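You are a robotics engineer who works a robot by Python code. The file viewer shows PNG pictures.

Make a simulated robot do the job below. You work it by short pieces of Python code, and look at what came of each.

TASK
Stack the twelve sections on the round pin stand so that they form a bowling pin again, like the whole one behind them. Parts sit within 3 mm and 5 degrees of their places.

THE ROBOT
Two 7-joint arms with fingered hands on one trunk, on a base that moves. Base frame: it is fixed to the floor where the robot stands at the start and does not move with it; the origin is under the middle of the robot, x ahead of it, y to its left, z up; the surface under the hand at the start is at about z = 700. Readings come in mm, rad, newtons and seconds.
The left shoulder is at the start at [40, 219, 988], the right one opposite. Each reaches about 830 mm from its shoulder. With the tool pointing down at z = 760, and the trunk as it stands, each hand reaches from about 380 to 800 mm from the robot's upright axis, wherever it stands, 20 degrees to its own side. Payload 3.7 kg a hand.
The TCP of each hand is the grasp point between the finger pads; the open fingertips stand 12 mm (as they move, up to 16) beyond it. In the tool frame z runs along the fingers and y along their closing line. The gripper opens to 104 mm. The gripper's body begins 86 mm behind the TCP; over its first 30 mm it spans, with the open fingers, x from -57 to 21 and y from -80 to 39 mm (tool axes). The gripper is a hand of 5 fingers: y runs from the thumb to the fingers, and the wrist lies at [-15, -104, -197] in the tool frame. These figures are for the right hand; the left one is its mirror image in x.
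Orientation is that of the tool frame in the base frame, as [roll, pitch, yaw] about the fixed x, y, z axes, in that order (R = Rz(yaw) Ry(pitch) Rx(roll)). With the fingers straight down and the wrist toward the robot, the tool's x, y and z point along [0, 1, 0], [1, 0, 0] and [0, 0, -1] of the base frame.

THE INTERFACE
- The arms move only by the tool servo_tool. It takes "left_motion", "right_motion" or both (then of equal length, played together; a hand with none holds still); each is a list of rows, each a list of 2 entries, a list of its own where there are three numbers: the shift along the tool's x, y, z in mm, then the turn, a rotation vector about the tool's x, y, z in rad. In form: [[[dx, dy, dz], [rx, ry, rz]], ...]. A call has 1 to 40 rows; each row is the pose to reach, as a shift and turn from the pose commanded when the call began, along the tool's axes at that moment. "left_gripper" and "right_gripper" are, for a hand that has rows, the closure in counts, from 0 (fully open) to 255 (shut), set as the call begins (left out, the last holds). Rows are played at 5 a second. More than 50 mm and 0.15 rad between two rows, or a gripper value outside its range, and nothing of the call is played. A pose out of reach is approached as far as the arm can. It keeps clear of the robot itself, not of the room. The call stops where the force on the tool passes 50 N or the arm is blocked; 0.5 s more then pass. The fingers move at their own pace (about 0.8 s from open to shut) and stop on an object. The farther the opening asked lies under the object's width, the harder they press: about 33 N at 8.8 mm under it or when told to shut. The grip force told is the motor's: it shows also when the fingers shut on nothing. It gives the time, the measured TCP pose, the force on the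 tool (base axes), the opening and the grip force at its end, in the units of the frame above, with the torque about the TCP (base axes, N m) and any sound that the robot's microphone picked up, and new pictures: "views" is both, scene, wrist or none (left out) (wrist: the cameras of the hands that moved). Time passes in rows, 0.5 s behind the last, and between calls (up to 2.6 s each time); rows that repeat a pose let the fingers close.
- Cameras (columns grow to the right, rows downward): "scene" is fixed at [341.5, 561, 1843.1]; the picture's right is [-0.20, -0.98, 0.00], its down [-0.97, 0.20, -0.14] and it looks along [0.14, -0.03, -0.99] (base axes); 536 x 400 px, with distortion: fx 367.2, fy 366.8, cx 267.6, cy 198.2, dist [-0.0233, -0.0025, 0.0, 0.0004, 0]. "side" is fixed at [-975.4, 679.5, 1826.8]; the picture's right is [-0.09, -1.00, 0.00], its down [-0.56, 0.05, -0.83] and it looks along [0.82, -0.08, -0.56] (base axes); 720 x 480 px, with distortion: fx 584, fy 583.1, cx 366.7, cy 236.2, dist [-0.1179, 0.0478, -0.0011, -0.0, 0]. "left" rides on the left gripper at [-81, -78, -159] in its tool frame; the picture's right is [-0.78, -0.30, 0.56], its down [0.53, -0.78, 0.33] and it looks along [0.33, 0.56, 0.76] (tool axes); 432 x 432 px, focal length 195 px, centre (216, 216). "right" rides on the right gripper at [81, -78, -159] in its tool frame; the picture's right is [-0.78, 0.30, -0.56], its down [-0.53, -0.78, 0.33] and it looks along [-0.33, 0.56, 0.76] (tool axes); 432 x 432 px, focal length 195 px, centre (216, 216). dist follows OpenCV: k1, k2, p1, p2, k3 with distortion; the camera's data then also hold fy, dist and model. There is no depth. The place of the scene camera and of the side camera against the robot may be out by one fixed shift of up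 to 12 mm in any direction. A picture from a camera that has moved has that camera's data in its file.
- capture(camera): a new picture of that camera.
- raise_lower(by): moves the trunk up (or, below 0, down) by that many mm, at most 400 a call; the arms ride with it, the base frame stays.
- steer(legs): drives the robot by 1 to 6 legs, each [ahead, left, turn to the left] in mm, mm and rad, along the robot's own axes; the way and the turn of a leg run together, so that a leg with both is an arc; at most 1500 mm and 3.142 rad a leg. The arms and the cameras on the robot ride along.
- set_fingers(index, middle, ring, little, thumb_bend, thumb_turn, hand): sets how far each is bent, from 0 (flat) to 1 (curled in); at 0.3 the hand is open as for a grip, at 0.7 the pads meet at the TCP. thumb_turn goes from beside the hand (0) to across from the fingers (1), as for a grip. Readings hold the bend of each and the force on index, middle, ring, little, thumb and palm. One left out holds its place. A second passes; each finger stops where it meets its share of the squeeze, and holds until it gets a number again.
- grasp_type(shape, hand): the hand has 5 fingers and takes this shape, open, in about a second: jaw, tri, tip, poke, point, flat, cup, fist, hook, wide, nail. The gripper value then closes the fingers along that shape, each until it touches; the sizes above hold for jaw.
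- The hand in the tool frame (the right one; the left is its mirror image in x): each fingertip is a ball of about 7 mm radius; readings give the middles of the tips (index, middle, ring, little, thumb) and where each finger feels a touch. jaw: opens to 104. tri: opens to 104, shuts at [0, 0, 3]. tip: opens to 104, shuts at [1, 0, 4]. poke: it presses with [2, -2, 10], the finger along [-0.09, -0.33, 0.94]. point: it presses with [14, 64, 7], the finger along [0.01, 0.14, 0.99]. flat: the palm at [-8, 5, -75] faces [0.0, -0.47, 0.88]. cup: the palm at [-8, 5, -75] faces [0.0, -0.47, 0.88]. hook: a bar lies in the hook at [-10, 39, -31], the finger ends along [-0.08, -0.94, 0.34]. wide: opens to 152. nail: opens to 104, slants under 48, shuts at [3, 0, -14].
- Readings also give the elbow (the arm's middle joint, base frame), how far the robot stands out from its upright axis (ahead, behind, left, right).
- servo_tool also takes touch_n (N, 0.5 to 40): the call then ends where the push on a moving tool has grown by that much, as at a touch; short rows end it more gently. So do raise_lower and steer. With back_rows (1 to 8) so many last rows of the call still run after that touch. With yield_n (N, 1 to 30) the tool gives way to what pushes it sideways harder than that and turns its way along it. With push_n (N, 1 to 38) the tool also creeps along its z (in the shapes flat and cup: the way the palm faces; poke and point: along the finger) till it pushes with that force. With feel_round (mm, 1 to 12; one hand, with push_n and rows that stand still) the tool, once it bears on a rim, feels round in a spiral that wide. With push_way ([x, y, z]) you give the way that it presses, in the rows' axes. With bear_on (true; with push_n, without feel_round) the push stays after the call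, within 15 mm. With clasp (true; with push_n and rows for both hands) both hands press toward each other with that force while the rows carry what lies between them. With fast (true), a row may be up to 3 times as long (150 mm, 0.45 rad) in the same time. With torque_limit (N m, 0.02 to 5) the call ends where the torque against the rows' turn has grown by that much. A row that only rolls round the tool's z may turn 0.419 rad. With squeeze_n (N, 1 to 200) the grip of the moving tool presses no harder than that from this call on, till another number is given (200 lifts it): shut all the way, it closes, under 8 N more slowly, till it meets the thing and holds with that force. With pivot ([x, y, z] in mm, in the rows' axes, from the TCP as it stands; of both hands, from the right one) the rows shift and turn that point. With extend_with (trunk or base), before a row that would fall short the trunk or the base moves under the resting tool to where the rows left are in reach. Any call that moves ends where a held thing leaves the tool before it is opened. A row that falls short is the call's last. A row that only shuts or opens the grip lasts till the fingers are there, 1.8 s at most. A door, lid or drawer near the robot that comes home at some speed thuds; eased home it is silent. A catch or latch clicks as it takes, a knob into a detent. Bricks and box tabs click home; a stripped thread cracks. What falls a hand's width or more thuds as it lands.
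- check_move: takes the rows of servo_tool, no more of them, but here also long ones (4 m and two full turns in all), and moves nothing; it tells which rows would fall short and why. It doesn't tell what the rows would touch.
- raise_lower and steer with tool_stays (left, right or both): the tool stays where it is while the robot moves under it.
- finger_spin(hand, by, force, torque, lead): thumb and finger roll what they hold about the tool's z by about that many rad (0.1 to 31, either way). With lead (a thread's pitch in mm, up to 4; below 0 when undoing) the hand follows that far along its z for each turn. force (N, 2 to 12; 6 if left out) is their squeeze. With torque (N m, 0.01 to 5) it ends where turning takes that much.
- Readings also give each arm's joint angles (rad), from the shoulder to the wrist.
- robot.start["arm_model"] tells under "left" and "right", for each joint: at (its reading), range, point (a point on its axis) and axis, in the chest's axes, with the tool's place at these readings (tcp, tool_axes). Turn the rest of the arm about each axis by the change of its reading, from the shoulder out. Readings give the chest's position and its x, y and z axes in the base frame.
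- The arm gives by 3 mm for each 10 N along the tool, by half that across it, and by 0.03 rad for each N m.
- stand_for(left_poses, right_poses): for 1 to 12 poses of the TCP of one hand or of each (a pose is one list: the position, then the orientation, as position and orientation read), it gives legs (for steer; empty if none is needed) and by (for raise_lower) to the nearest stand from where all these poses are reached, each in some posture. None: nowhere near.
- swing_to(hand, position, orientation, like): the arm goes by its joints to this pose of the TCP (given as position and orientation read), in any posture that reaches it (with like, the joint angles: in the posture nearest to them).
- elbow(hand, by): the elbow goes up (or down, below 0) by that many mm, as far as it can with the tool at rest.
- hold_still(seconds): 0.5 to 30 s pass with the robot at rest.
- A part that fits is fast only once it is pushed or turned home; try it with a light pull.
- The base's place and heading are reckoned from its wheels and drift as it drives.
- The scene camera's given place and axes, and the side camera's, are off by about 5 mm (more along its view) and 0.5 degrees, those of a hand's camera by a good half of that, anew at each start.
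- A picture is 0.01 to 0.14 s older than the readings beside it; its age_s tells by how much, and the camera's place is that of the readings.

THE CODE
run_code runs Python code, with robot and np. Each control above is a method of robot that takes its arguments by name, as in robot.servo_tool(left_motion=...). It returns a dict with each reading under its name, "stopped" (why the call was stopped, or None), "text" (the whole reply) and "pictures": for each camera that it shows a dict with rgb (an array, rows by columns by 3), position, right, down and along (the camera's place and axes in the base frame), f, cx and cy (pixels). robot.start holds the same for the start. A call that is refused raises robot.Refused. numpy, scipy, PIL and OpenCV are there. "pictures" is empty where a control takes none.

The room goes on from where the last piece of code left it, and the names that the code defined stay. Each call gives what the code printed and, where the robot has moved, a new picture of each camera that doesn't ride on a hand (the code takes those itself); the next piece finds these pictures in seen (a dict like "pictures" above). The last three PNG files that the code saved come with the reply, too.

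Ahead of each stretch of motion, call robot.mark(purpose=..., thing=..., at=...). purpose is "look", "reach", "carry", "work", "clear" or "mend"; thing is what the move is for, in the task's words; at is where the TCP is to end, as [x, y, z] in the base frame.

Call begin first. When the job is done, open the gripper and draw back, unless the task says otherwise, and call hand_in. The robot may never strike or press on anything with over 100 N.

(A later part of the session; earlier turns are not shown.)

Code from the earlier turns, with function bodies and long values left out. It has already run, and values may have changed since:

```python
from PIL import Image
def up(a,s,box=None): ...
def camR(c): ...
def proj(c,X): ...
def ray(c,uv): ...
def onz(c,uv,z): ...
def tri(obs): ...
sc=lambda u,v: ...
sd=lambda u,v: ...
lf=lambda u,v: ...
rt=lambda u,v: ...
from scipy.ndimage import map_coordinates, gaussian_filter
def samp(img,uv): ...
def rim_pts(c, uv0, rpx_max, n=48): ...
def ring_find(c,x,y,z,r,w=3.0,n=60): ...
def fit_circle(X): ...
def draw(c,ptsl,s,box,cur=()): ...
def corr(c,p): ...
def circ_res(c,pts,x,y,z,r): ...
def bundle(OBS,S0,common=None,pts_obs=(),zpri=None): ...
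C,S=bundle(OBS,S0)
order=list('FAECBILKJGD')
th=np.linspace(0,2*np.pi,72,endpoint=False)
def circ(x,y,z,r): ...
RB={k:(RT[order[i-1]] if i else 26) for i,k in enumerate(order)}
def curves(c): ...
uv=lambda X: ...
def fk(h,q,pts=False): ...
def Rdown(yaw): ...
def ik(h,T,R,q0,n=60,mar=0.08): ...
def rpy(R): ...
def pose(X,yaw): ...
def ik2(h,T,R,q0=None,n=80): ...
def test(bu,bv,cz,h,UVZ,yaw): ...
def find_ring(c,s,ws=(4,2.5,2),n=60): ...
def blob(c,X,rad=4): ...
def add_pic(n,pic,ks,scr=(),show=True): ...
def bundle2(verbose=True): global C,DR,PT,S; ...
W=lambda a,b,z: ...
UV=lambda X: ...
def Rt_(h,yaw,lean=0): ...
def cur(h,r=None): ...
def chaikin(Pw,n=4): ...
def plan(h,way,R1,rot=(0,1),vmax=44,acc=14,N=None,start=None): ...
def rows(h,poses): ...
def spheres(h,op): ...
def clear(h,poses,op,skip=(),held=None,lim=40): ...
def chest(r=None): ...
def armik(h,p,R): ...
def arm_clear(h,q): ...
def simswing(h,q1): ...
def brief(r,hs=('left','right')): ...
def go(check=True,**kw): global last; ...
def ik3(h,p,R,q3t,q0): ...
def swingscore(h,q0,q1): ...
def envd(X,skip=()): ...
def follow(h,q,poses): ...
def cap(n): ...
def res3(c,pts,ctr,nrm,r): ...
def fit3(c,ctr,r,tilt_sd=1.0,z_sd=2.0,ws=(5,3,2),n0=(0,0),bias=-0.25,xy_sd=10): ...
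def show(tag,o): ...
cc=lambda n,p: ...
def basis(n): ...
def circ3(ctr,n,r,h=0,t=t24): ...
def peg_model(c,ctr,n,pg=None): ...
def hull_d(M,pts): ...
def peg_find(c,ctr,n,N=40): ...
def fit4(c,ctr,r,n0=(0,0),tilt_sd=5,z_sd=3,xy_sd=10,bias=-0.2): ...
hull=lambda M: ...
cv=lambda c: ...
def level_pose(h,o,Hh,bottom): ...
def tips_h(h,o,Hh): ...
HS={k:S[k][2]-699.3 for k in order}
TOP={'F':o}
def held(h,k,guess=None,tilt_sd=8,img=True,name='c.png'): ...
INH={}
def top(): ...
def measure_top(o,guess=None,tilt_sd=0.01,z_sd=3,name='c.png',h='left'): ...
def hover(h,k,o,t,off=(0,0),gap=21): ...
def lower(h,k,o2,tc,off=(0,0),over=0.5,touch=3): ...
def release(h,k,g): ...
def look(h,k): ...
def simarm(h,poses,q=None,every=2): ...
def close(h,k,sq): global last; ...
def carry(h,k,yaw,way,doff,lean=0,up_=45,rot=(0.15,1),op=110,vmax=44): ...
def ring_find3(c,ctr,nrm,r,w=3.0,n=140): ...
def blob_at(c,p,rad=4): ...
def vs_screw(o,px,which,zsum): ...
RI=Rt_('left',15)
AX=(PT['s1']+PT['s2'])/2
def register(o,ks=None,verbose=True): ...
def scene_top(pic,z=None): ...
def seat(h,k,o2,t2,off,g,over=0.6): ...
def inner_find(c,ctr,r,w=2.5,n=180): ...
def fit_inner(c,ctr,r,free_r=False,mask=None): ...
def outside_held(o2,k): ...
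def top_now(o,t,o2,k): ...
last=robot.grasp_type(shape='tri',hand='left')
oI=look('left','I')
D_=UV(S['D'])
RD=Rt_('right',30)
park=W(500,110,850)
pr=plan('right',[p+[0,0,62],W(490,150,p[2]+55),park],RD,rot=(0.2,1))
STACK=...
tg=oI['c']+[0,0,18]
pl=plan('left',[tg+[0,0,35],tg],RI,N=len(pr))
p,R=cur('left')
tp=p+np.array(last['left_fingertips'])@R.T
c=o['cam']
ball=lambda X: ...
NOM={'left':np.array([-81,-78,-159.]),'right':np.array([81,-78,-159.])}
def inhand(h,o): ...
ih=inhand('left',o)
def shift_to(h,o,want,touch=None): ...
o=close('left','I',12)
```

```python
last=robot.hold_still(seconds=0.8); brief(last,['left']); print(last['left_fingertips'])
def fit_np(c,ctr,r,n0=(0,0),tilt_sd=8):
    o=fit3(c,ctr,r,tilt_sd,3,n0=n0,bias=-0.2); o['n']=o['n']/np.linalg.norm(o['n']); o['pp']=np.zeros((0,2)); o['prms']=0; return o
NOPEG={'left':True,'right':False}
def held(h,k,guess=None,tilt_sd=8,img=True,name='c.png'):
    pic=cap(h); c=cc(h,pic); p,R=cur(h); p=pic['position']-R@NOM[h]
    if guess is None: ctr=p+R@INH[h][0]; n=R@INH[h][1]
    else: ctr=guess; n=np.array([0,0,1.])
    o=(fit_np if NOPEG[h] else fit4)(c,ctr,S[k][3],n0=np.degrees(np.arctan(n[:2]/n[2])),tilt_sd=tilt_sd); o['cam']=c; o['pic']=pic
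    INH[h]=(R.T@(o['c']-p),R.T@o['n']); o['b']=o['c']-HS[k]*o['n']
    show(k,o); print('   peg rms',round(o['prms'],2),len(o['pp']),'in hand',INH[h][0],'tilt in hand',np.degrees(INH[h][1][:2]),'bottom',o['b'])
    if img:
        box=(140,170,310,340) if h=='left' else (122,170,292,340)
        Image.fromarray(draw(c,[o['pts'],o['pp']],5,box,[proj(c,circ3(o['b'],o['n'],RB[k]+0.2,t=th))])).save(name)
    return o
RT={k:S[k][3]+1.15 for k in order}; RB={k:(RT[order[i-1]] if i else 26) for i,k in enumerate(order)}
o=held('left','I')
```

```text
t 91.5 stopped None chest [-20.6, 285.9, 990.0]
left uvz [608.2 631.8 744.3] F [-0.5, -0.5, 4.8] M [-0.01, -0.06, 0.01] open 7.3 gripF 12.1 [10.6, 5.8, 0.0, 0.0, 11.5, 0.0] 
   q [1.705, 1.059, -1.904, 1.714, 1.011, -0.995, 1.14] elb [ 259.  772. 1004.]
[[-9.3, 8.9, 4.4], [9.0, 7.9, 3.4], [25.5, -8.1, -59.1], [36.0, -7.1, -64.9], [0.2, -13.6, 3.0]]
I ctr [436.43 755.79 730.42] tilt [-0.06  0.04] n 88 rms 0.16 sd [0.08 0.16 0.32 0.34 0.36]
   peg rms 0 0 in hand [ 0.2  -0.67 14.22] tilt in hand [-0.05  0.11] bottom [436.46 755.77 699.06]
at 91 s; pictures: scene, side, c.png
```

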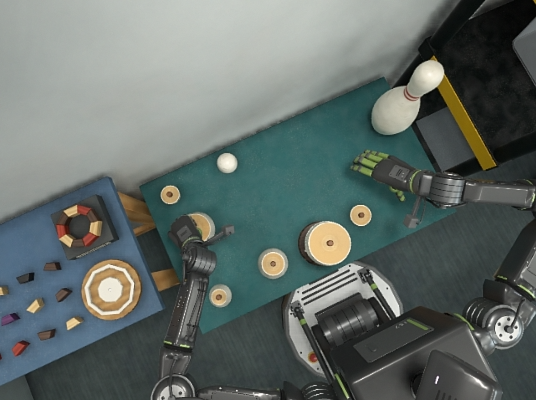

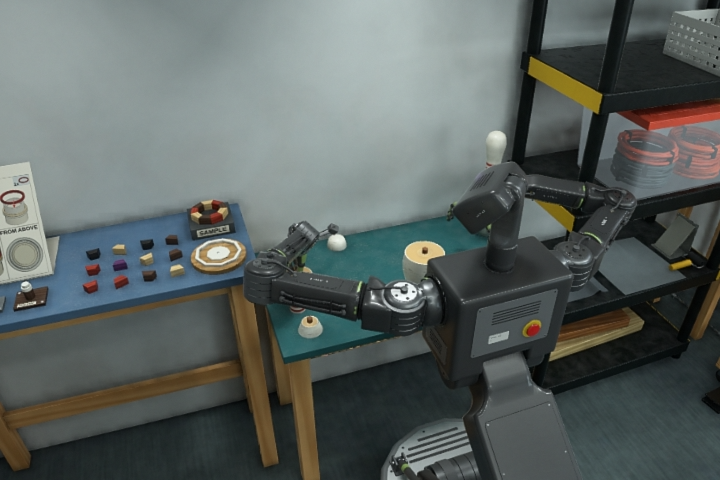

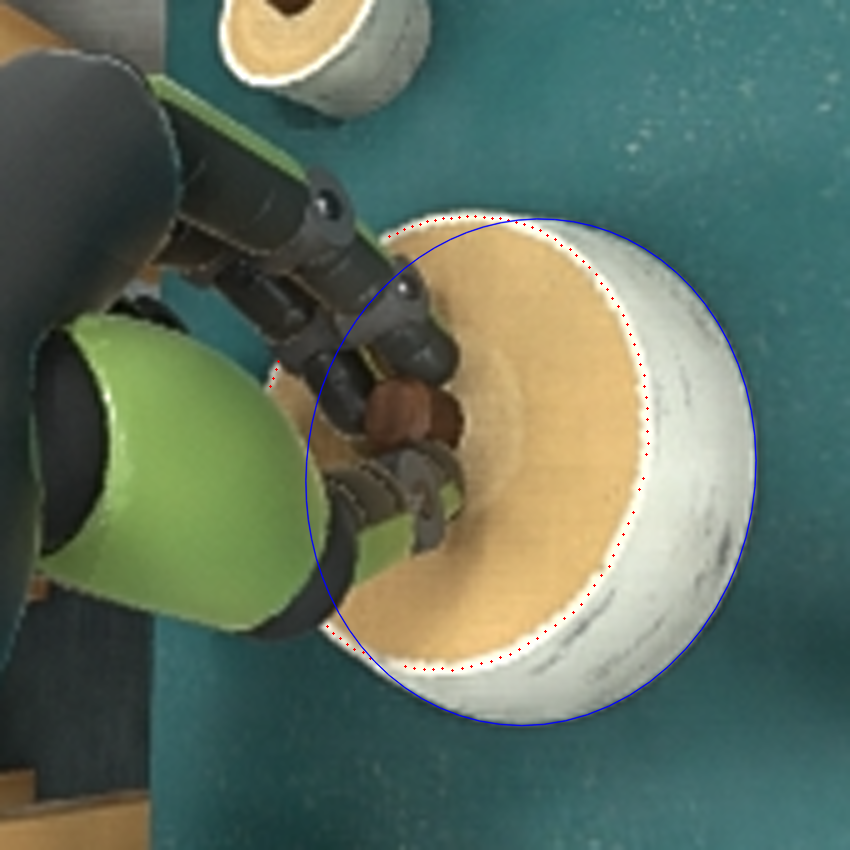

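```python
robot.mark(purpose='carry',thing='section 6',at=(top()['c']+[0,0,46]).round().tolist())
p,R=cur('left'); go(left=[(p+[0,0,d],R) for d in (5,14,25)]); print(last['left_fingertips'])
o=held('left','I')
```

```text
t 93.2 stopped None chest [-19.9, 286.5, 990.0]
left uvz [607.8 632.  767.6] F [0.4, 0.1, -2.0] M [-0.05, -0.04, 0.0] open 7.3 gripF 12.0 [7.8, 5.2, 0.0, 0.1, 10.2, 0.0] 
   q [1.744, 1.068, -1.876, 1.726, 1.054, -1.045, 1.103] elb [ 260.  774. 1012.]
  > left joints allow a turn about the tool's z of: [2.094, -2.443]
[[-10.1, 10.0, 4.3], [10.0, 6.6, 3.5], [24.7, -5.0, -66.3], [36.9, -5.7, -70.0], [0.1, -13.5, 2.1]]
I ctr [435.39 756.7  752.61] tilt [ 3.05 -0.05] n 83 rms 0.17 sd [0.09 0.18 0.38 0.36 0.46]
   peg rms 0 0 in hand [ 0.47  0.01 14.17] tilt in hand [-1.63  2.68] bottom [433.72 756.72 721.29]
at 93 s; pictures: scene, side, c.png
```

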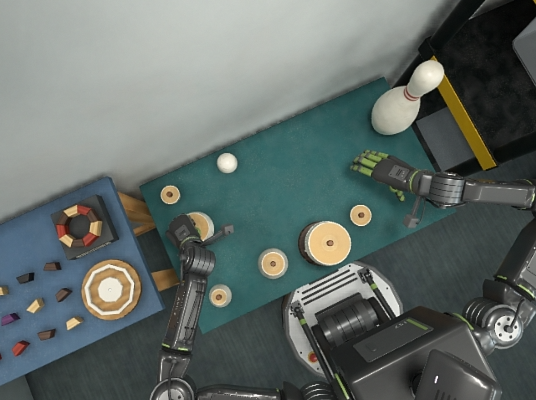

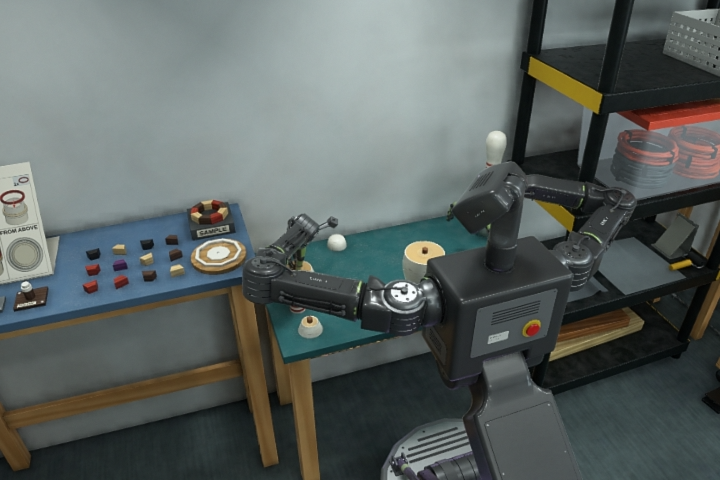

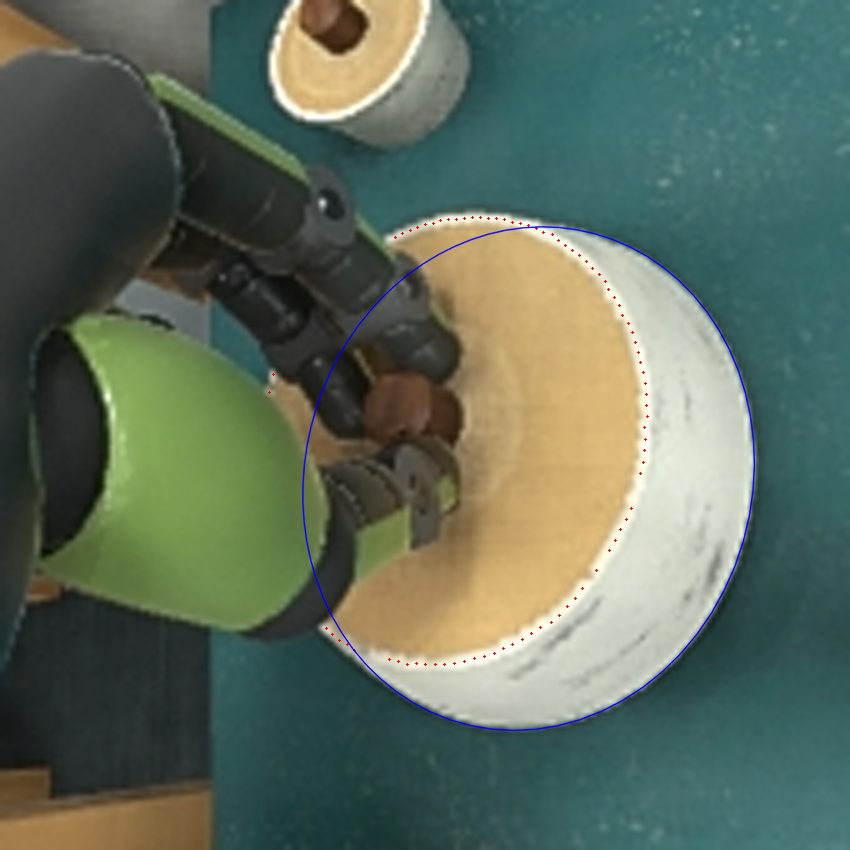

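```python
HELD_DZ=46
def spheres(h,op):
    a=op/2+7; b=25+0.62*a
    if last[h+'_shape']=='tri':
        L=[(9,a,4,8),(-9,a,4,8),(-26,-7,-55,9),(-38,-8,-60,9),(0,-a,3,9),(13,max(b,a),-35,11),(-11,max(b,a),-35,11),(-30,30,-55,11),(-47,28,-62,11)]
    else:
        L=[(6,a,5,8),(-11,a,6,8),(-28,max(a,60),2,8),(-43,max(a,57),-19,8),(0,-a,4,9),(13,max(b,a),-35,11),(-11,max(b,a),-35,11),(-30,max(a,63),-38,11),(-47,max(a,58),-50,11)]
    L+=[(10,32,-85,14),(-45,32,-85,14),(-18,32,-85,16),(-18,-10,-110,38),(-15,-55,-140,42),(4,-(0.6*a+14),-40,13),(4,-45,-80,20),(-15,-104,-197,60),(81,-78,-159,25)]
    L=np.array(L,float)
    if h=='left': L[:,0]*=-1
    return L
def clear(h,poses,op,skip=(),held=None,lim=40):
    best={}; sp=spheres(h,op)
    for i,(p,R) in enumerate(poses):
        L=[(p+R@s_[:3],s_[3],j) for j,s_ in enumerate(sp)]
        if held: L+=[(p+np.array([held*np.cos(a),held*np.sin(a),-dz]),0,'held') for a in np.arange(12)*np.pi/6 for dz in (HELD_DZ,HELD_DZ-32)]
        for X,r_,j in L:
            for k,d in envd(X,skip).items():
                if d-r_<best.get(k,(lim,))[0]: best[k]=(round(d-r_),i,j)
    return best
def inner_find(c,ctr,r,w=2.5,n=180):
    nrm=np.array([0,0,1.]); t_=np.linspace(0,2*np.pi,n,endpoint=False); p=proj(c,circ3(ctr,nrm,r,0,t_))
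    tg=np.roll(p,-1,0)-np.roll(p,1,0); nr=np.c_[tg[:,1],-tg[:,0]]; nr/=np.linalg.norm(nr,axis=1)[:,None]; nr*=np.sign(((p-p.mean(0))*nr).sum(1))[:,None]
    t=np.arange(-w-2.5,w+2.51,0.1); q=p[:,None]+nr[:,None]*t[None,:,None]; s=samp(c['rgb'],q); out=[]
    for i in range(n):
        if q[i].min()<1 or q[i].max()>430: continue
        ch=gaussian_filter((s[i,:,0]-s[i,:,2])/(s[i,:,0]+s[i,:,2]+5),2); g=-np.gradient(ch); j=25+np.argmax(g[25:-25])
        if j<=25 or j>=len(t)-26: continue
        a,b=ch[j-18],ch[j+14]
        if a<0.17 or b>0.13 or b<-0.05 or s[i,j-18,0]<40 or s[i,j+14,2]<50: continue
        seg=ch[j-18:j+15]-(a+b)/2; ix=np.nonzero(seg[:-1]*seg[1:]<=0)[0]
        if len(ix): out.append(p[i]+nr[i]*(t[j-18+ix[0]]+0.1*seg[ix[0]]/(seg[ix[0]]-seg[ix[0]+1]+1e-9)))
    return np.array(out).reshape(-1,2)
scene_top(seen['scene'])
o,t=carry('left','I',-55,lambda p,s:[np.r_[p[:2],p[2]+70],W(560,500,s[2]+5)],(70,22),op=20,vmax=38)
g=register(o)
if g: print('top off axis',g(t['c'])-AX)
```

```text
scene: top B off axis [-1.96  0.23] 129 0.12
18 {'stack': (29, 15, 'held')} {'blue': 74, 'plate': 73}
t 98.0 stopped None chest [-18.4, 287.0, 988.7]
left uvz [478.5 324.7 965.3] F [-0.4, -1.3, -2.2] M [0.0, 0.02, -0.02] open 7.1 gripF 12.3 [13.0, 10.0, 0.1, 0.1, 11.8, 0.0] 
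   q [1.997, 0.668, -1.511, 1.89, 1.794, -1.148, 0.337] elb [ 326.  687. 1099.]
  > left joints allow a turn about the tool's z of: [2.269, -3.316]
[[-10.2, 8.6, 4.2], [9.4, 6.5, 3.3], [24.7, -5.0, -66.3], [36.9, -5.7, -70.0], [-0.2, -12.6, 1.2]]
I ctr [384.03 427.05 950.21] tilt [ 2.62 -0.4 ] n 90 rms 0.19 sd [0.18 0.07 0.34 0.39 0.35]
   peg rms 0 0 in hand [-0.9   0.02 14.39] tilt in hand [1.3 2.2] bottom [382.6  427.26 918.87]
top B ctr [319.05 390.9  873.87] tilt [ 0. -0.] n 105 rms 0.15 sd [0.06 0.07 0.26 0.01 0.01]
   peg 40 0.12 vs stored [-0.39  1.82 -0.91]
register on ['G', 'D', 'L'] [ 1.8  -1.61 -0.61] [ 0.01 -0.06 -0.05]
top off axis [ -1.1   -0.4  154.57]
at 98 s; pictures: scene, side, b.png
```

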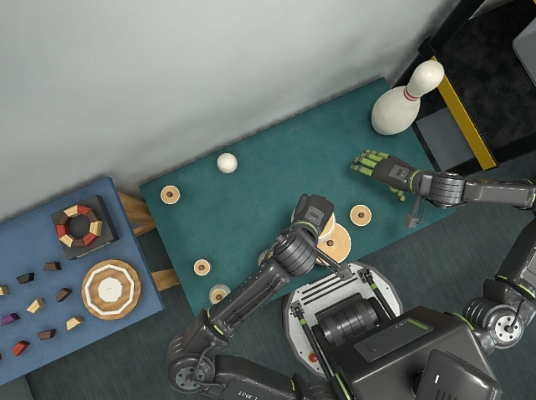

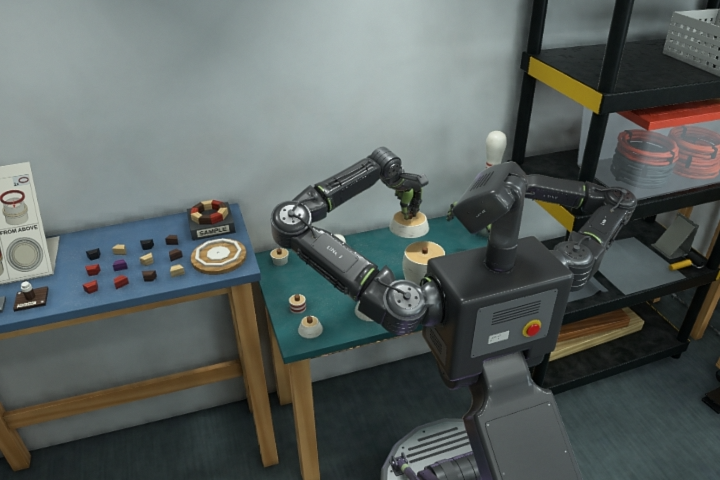

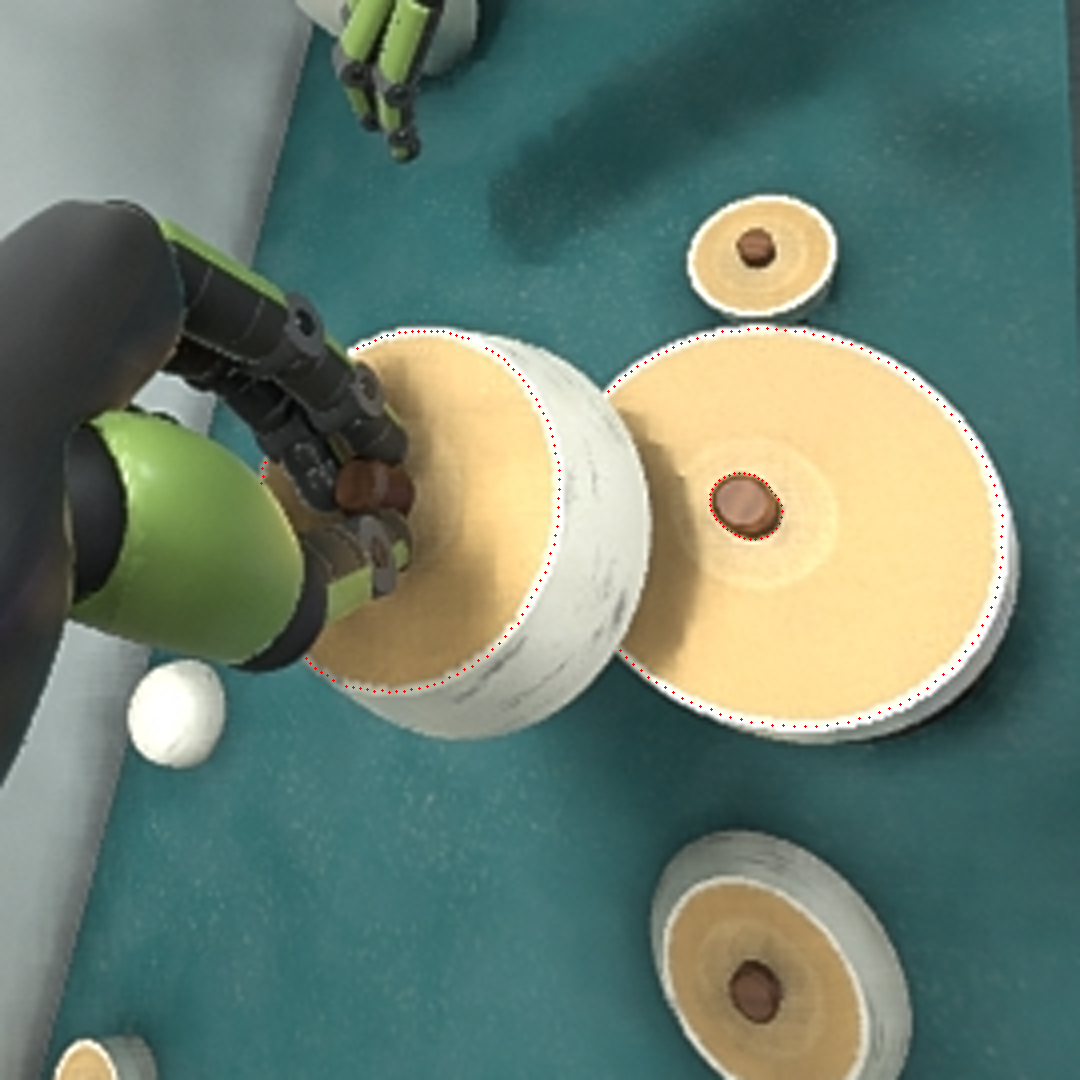

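```python
def hover(h,k,o,t,off=(0,0),gap=22):
    tb=t['c']+[off[0],off[1],gap]; p,R=cur(h); pc=o['pic']['position']-R@NOM[h]
    oo=dict(o); oo['c']=o['c']+(p-pc); hv,Rv=level_pose(h,oo,HS[k],tb+(p-pc))
    go(**{h:plan(h,[hv+[0,0,min(18,max(0,p[2]-hv[2]))],hv],Rv,vmax=26,acc=9)})
    o2=held(h,k,img=False); return o2,top_now(o,t,o2,k)
o2,t2=hover('left','I',o,t,off=(0.4,0))
```

```text
t 99.8 stopped None chest [-19.4, 286.7, 987.7]
left uvz [406.7 305.4 940. ] F [0.8, -0.3, -2.1] M [0.01, 0.0, -0.02] open 7.1 gripF 12.4 [12.9, 9.8, 0.1, 0.0, 11.7, 0.0] 
   q [2.068, 0.698, -1.55, 2.199, 1.669, -1.059, 0.648] elb [ 319.  695. 1111.]
  > left joints allow a turn about the tool's z of: [3.316, -3.142]
I ctr [315.42 391.64 926.35] tilt [ 0.03 -0.22] n 83 rms 0.16 sd [0.22 0.08 0.44 0.37 0.41]
   peg rms 0 0 in hand [-1.19  0.08 14.17] tilt in hand [1.23 2.32] bottom [315.4  391.75 894.99]
top by landmarks [316.17 390.91 873.83]  held bottom - top [-0.77  0.84 21.16]
top by tan edge [315.85 392.34 873.83] 18 0.15 ri -1.84  held bottom - top [-0.45 -0.58 21.16]
at 100 s; pictures: scene, side, c.png
```

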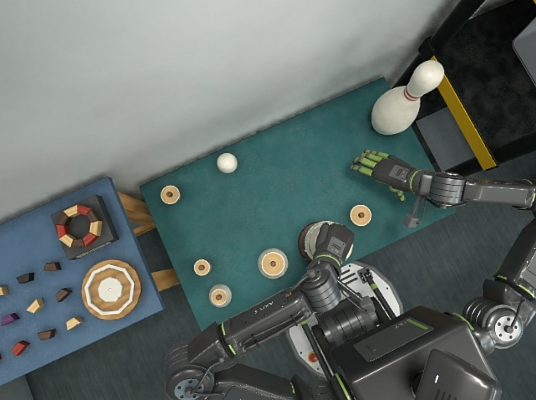

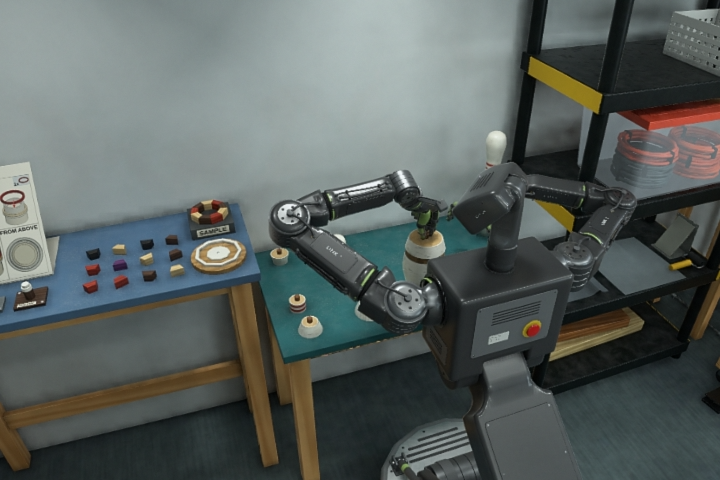

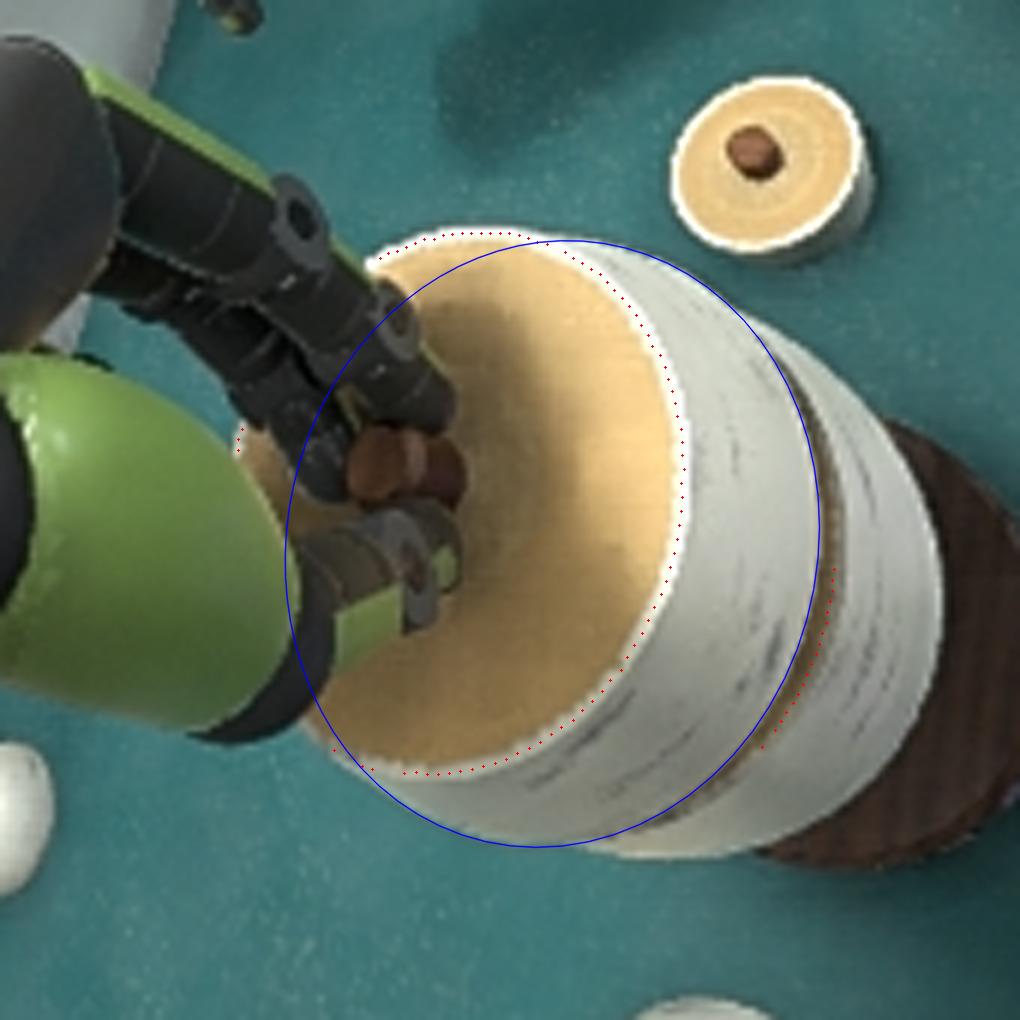

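```python
def release(h,k,g,rise=None):
    p,R=cur(h); robot.mark(purpose='clear',thing='section %d'%(len(STACK)+1),at=(p+[0,0,70]).round().tolist())
    go(**{h:[(p+[0,0,d],R) for d in (rise or [0])],h+'_gripper':g},check=False); print(last[h+'_fingertips'])
    if rise: INH[h]=(INH[h][0]+[0,0,rise[-1]],INH[h][1])
    o=held(h,k); print('on top: delta',o['c']-top()['c'],'H',HS[k].round(1)); STACK.append(k); TOP[k]=o; return o
def seat(h,k,o2,t2,off,g,over=0.6,rise=None):
    z0=last[h+'_position'][2]; gap=o2['b'][2]-t2['c'][2]
    o3=lower(h,k,o2,t2['c'],off=off,over=over); went=z0-last[h+'_position'][2]
    if went<gap-2.5 or np.abs(o3['tilt']).max()>3: print('NOT SEATED?'); return None
    TOP[STACK[-1]]=t2; o=release(h,k,g,rise); gg=register(o)
    if gg: print('placed, off axis',gg(o['c'])-AX,'expected z',round(sum(HS[j] for j in STACK),1))
    return o
o=seat('left','I',o2,t2,(0.4,-0.1),160,over=0.3,rise=[0.5,2.5,5,8])
```

```text
t 101.5 stopped None chest [-19.5, 286.6, 987.8]
left uvz [408.6 306.2 920.5] F [0.3, -0.3, -0.3] M [0.05, -0.02, -0.01] open 6.6 gripF 12.1 [12.1, 10.0, 0.1, 0.1, 12.0, 0.1] 
   q [2.03, 0.7, -1.576, 2.229, 1.597, -1.033, 0.677] elb [ 318.  696. 1104.]
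  > left joints allow a turn about the tool's z of: [3.491, -2.967]
asked 21.5 went 19.5
I ctr [319.34 390.44 905.22] tilt [0.23 0.34] n 79 rms 0.15 sd [0.26 0.08 0.5  0.35 0.43]
   peg rms 0 0 in hand [-0.79 -0.02 14.51] tilt in hand [1.72 2.16] bottom [319.22 390.25 873.85]
bottom - top [ 3.21 -1.38  0.02]
t 104.4 stopped None chest [-19.5, 286.6, 987.7]
left uvz [406.8 304.5 928.4] F [0.2, -0.8, -0.6] M [0.0, 0.01, -0.01] open 39.5 gripF 0.1 [0.0, 0.0, 0.0, 0.0, 0.0, 0.1] 
   q [2.042, 0.698, -1.564, 2.217, 1.623, -1.045, 0.667] elb [ 316.  692. 1104.]
  > left joints allow a turn about the tool's z of: [3.491, -2.967]
[[-8.2, 26.3, 3.4], [8.4, 26.6, 4.1], [25.3, -7.6, -55.3], [36.8, -9.0, -62.0], [-0.5, -26.5, 2.8]]
I ctr [319.91 390.   906.29] tilt [0.01 0.2 ] n 84 rms 0.15 sd [0.3  0.09 0.57 0.38 0.41]
   peg rms 0 0 in hand [-0.06 -0.25 21.99] tilt in hand [1.42 2.03] bottom [319.91 389.89 874.92]
on top: delta [ 3.91 -1.62 32.45] H 31.4
register on ['G', 'D', 'L'] [ 1.62 -0.32 -0.29] [ 0.03 -0.08  0.06]
placed, off axis [ -0.19  -0.2  186.23] expected z 186.9
at 104 s; pictures: scene, side, c.png
```

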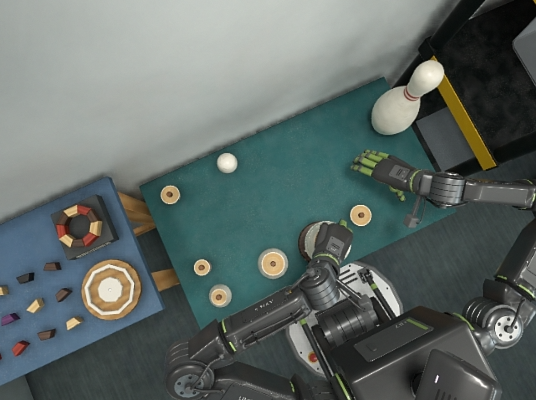

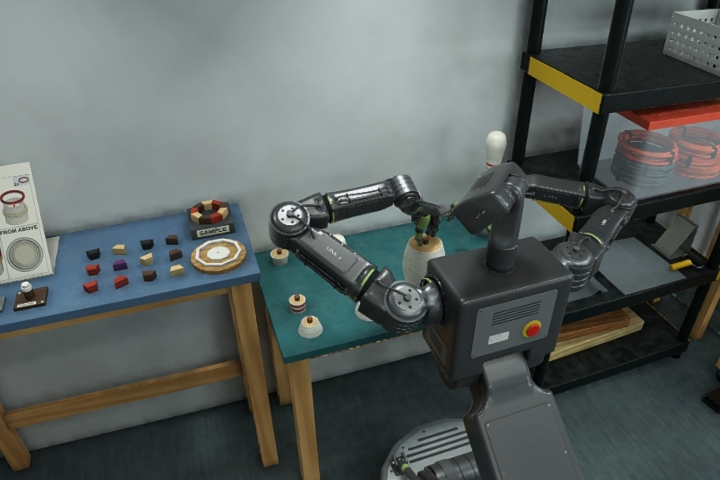

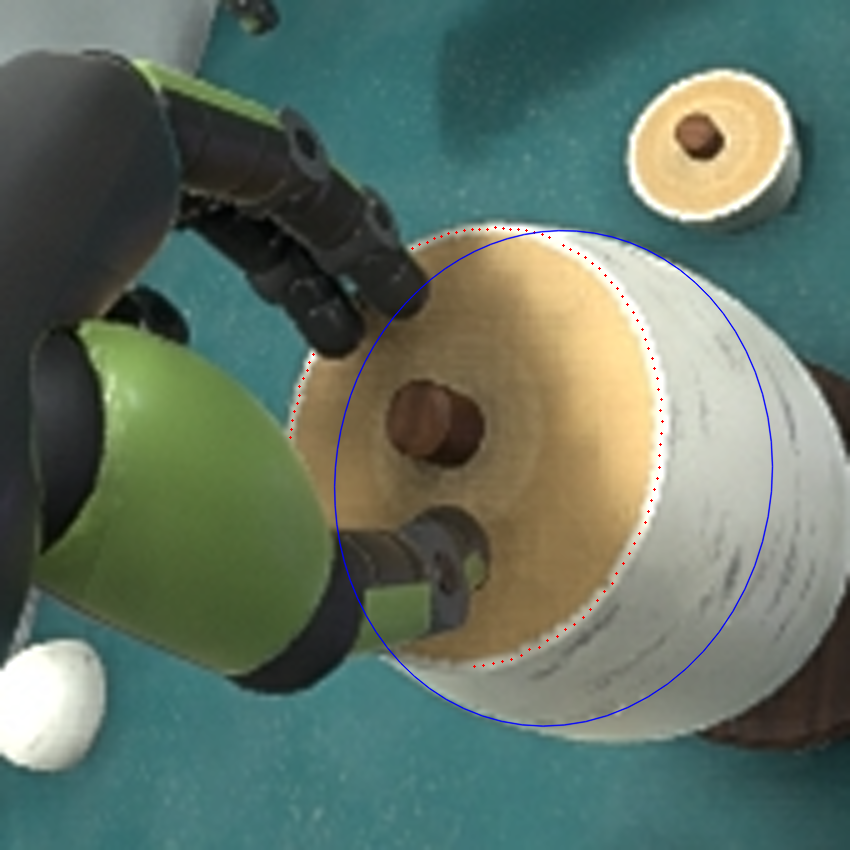

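```python
BIAS={'left':np.array([1.3,1.1,0]),'right':np.array([1.5,0,0])}
def reach(h,k,yaw,way,zoff,g=None,lean=0,op=40,rot=(0.15,0.9),extra=None,minc=12):
    p,R=cur(h); Rr=Rt_(h,yaw,lean); tg=S[k][:3]+BIAS[h]+[0,0,zoff]
    pl=plan(h,list(way(p,tg))+[tg],Rr,rot=rot,acc=12)
    cl=clear(h,pl[2:],op,[k]); q,ab=simarm(h,pl,every=0); print(len(pl),cl,ab,q)
    if min([99]+[x[0] for x in cl.values()]+list(ab.values()))<minc: raise RuntimeError('tight')
    tx=robot.check_move(**{h+'_motion':rows(h,pl+[(tg-[0,0,12],Rr)])})['text']
    if not tx.startswith('every'): print(tx); raise RuntimeError('short')
    robot.mark(purpose='reach',thing='section %d'%(len(STACK)+1),at=(tg-[0,0,10]).round().tolist())
    go(**{h:pl},**({h+'_gripper':g} if g is not None else {}),**(extra or {}),check=False)
def peg_grip(h,k,sq=10,zc=14.7):
    global last
    NOPEG[h]=False; o=held(h,k,S[k][:3]+BIAS[h],name='b.png'); NOPEG[h]=True
    if np.abs(INH[h][0][:2]).max()>6 or o['rms']>0.45: raise RuntimeError('look')
    p,R=cur(h); d=R@(INH[h][0]-np.array([-0.2,-0.8,zc]))
    go(**{h:[(p+d*a,R) for a in (0.45,0.8,1)],h+'_gripper':182},check=False,touch_n=3)
    INH[h]=(np.array([-0.2,-0.8,zc]),INH[h][1]); o=held(h,k,img=False)
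    if np.abs(INH[h][0]-[-0.2,-0.8,zc]).max()>2: raise RuntimeError('off')
    p,R=cur(h); go(**{h:[(p,R)]*7,h+'_gripper':255},squeeze_n=sq,check=False)
    if last[h+'_finger_force']<0.8*sq: last=robot.hold_still(seconds=0.6); brief(last,[h])
    print(last[h+'_fingertips']); return held(h,k)
reach('left','L',-65,lambda p,t:[p+[0,0,32],np.r_[t[:2],p[2]+32],t+[0,0,80]],25)
o=peg_grip('left','L')
```

```text
12 {'stack': (25, 0, 0)} {} [ 1.6   1.24 -1.74  2.25  1.59 -0.81 -0.18]
t 107.7 stopped None chest [-20.0, 287.5, 986.3]
left uvz [416.  462.2 754. ] F [0.2, 0.2, 1.1] M [0.02, 0.01, 0.01] open 39.5 gripF 0.0 [0.0, 0.0, 0.1, 0.1, 0.1, 0.0] 
   q [1.616, 1.236, -1.758, 2.246, 1.6, -0.806, -0.178] elb [213. 798. 989.]
  > left joints allow a turn about the tool's z of: [3.316, -0.873]
L ctr [291.21 544.81 726.65] tilt [-0.14  0.25] n 100 rms 0.24 sd [0.36 0.11 0.64 0.47 0.44]
   peg rms 0.18 40 in hand [ 0.54  1.36 26.67] tilt in hand [-0.01 -0.13] bottom [291.28 544.68 696.77]
t 108.8 stopped None chest [-20.1, 287.4, 986.3]
left uvz [417.7 459.4 742.3] F [0.1, 0.4, 2.6] M [-0.01, 0.0, 0.0] open 30.0 gripF 0.1 [0.0, 0.9, 0.1, 0.0, 0.8, 0.0] 
   q [1.587, 1.22, -1.77, 2.234, 1.564, -0.778, -0.171] elb [218. 797. 984.]
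  > left joints allow a turn about the tool's z of: [3.316, -2.443]
L ctr [290.16 545.72 727.02] tilt [-0.01  0.38] n 73 rms 0.15 sd [0.47 0.15 0.84 0.58 0.68]
   peg rms 0 0 in hand [ 0.   -1.23 14.7 ] tilt in hand [ 0.17 -0.16] bottom [290.17 545.52 697.14]
t 110.9 stopped None chest [-20.0, 287.5, 986.3]
left uvz [418.  459.7 742.5] F [-0.6, 0.3, 2.0] M [-0.02, 0.01, -0.01] open 7.2 gripF 8.5 [5.5, 4.2, 0.0, 0.0, 8.1, 0.0] 
   q [1.588, 1.22, -1.77, 2.234, 1.566, -0.78, -0.171] elb [218. 797. 984.]
  > left joints allow a turn about the tool's z of: [3.316, -2.443]
[[-9.3, 7.9, 3.6], [9.0, 2.9, 3.4], [24.9, -7.4, -61.6], [35.8, -7.5, -66.7], [0.4, -16.1, 3.4]]
L ctr [289.28 546.15 727.21] tilt [-0.09  0.26] n 78 rms 0.14 sd [0.27 0.08 0.51 0.5  0.58]
   peg rms 0 0 in hand [-0.78 -2.14 14.81] tilt in hand [ 0.04 -0.11] bottom [289.33 546.01 697.33]
at 111 s; pictures: scene, side, b.png, c.png
```

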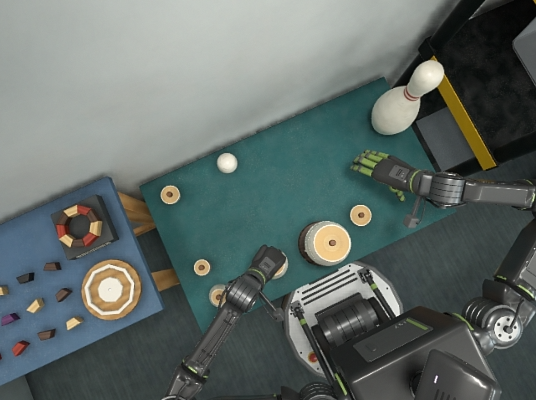

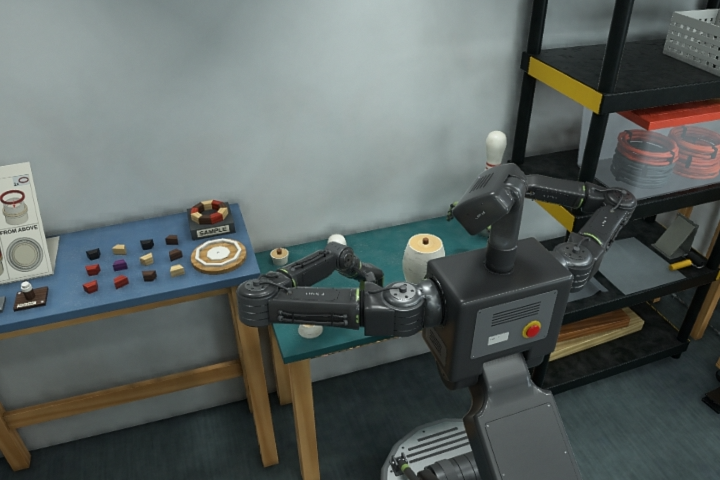

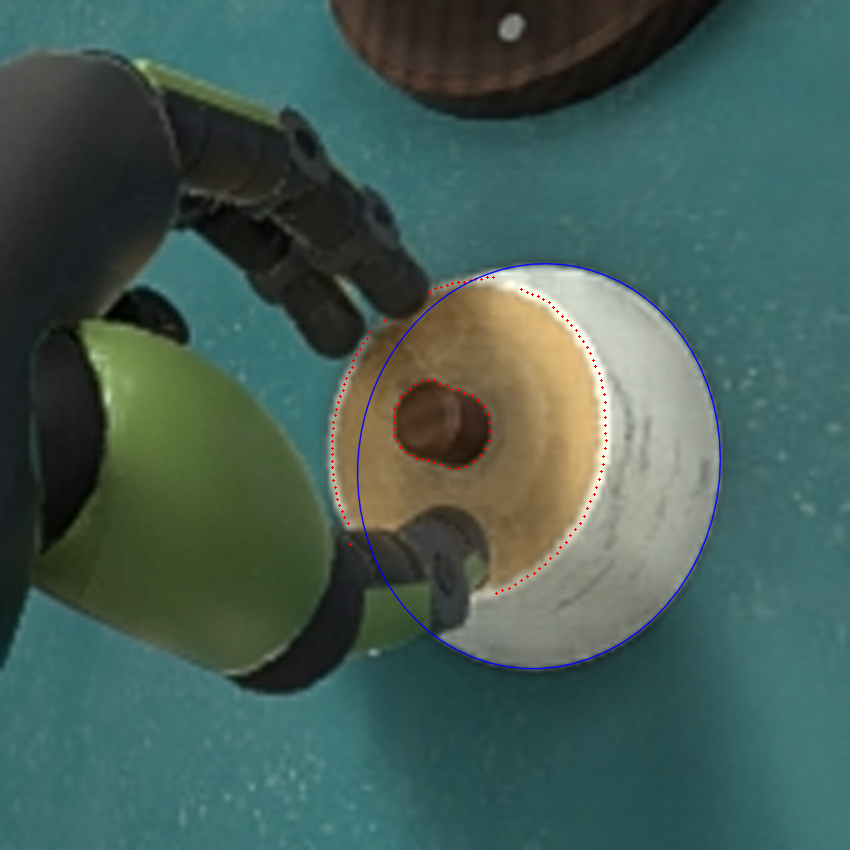

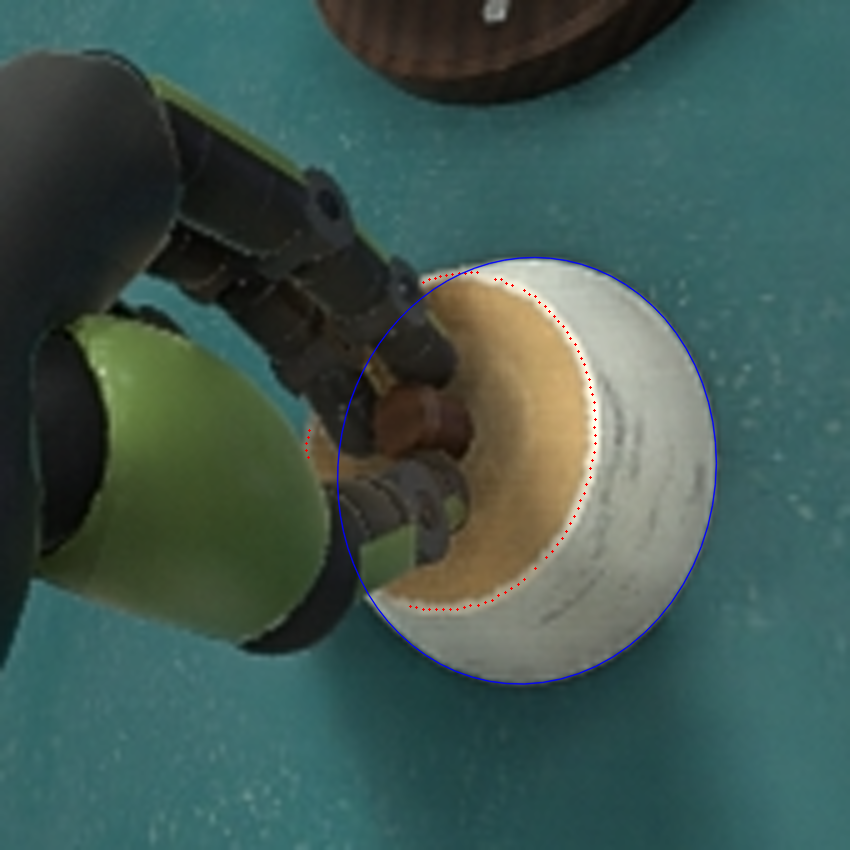

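```python
scene_top(seen['scene'])
o,t=carry('left','L',-58,lambda p,s:[np.r_[p[:2],p[2]+60],W(450,470,s[2]-50),W(455,410,s[2]+8)],(60,28),op=20,vmax=38)
g=register(o)
if g: print('top off axis',g(t['c'])-AX)
if np.abs(o['tilt']).max()<7 and t['rms']<0.35: o2,t2=hover('left','L',o,t,off=(0.2,0))
```

```text
scene: top I off axis [-1.86 -0.58] 134 0.21
12 {'stack': (30, 9, 'held')} {}
t 114.4 stopped None chest [-19.1, 286.7, 987.3]
left uvz [466.8 329.7 993.8] F [-0.2, 0.2, -1.3] M [0.01, 0.0, -0.03] open 4.2 gripF 10.1 [8.4, 3.8, 0.1, 0.0, 8.9, 0.1] 
   q [2.065, 0.677, -1.494, 1.859, 1.908, -1.192, 0.248] elb [ 320.  689. 1113.]
  > left joints allow a turn about the tool's z of: [2.094, -3.142]
[[-9.5, 7.5, 3.4], [9.2, 1.5, 2.9], [26.0, -4.8, -65.1], [36.4, -5.9, -70.0], [0.0, -15.8, 2.5]]
L ctr [367.54 429.72 980.5 ] tilt [ 1.73 -3.88] n 25 rms 0.21 sd [1.22 0.3  1.8  1.41 1.74]
   peg rms 0 0 in hand [-1.75 -2.25 14.11] tilt in hand [-1.52  3.74] bottom [366.64 431.74 950.7 ]
top I ctr [318.62 389.85 905.24] tilt [-0. -0.] n 28 rms 0.16 sd [0.27 0.16 0.65 0.01 0.01]
   peg 15 0.13 vs stored [-1.3  -0.16 -1.05]
register on ['G', 'D'] [ 0.85 -0.09 -0.21] [-0.07 -0.06  0.08]
top off axis [ -0.91  -0.25 185.73]
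t 115.9 stopped None chest [-19.1, 286.6, 987.5]
left uvz [411.8 305.1 971.4] F [-0.5, 0.2, -0.7] M [-0.01, 0.01, 0.0] open 4.0 gripF 10.2 [9.1, 3.7, 0.0, 0.0, 8.9, 0.0] 
   q [2.077, 0.717, -1.501, 2.114, 1.813, -1.054, 0.496] elb [ 310.  700. 1114.]
  > left joints allow a turn about the tool's z of: [3.142, -3.142]
L ctr [320.37 390.07 956.71] tilt [0.5  1.54] n 57 rms 0.15 sd [0.6  0.13 0.94 0.82 0.62]
   peg rms 0 0 in hand [-1.49 -2.19 14.91] tilt in hand [-0.04  3.09] bottom [320.11 389.27 926.84]
top by landmarks [318.85 389.58 904.73]  held bottom - top [ 1.25 -0.31 22.11]
top by tan edge [319.25 390.19 904.73] 44 0.19 ri -1.88  held bottom - top [ 0.86 -0.92 22.11]
at 116 s; pictures: scene, side, b.png, c.png
```

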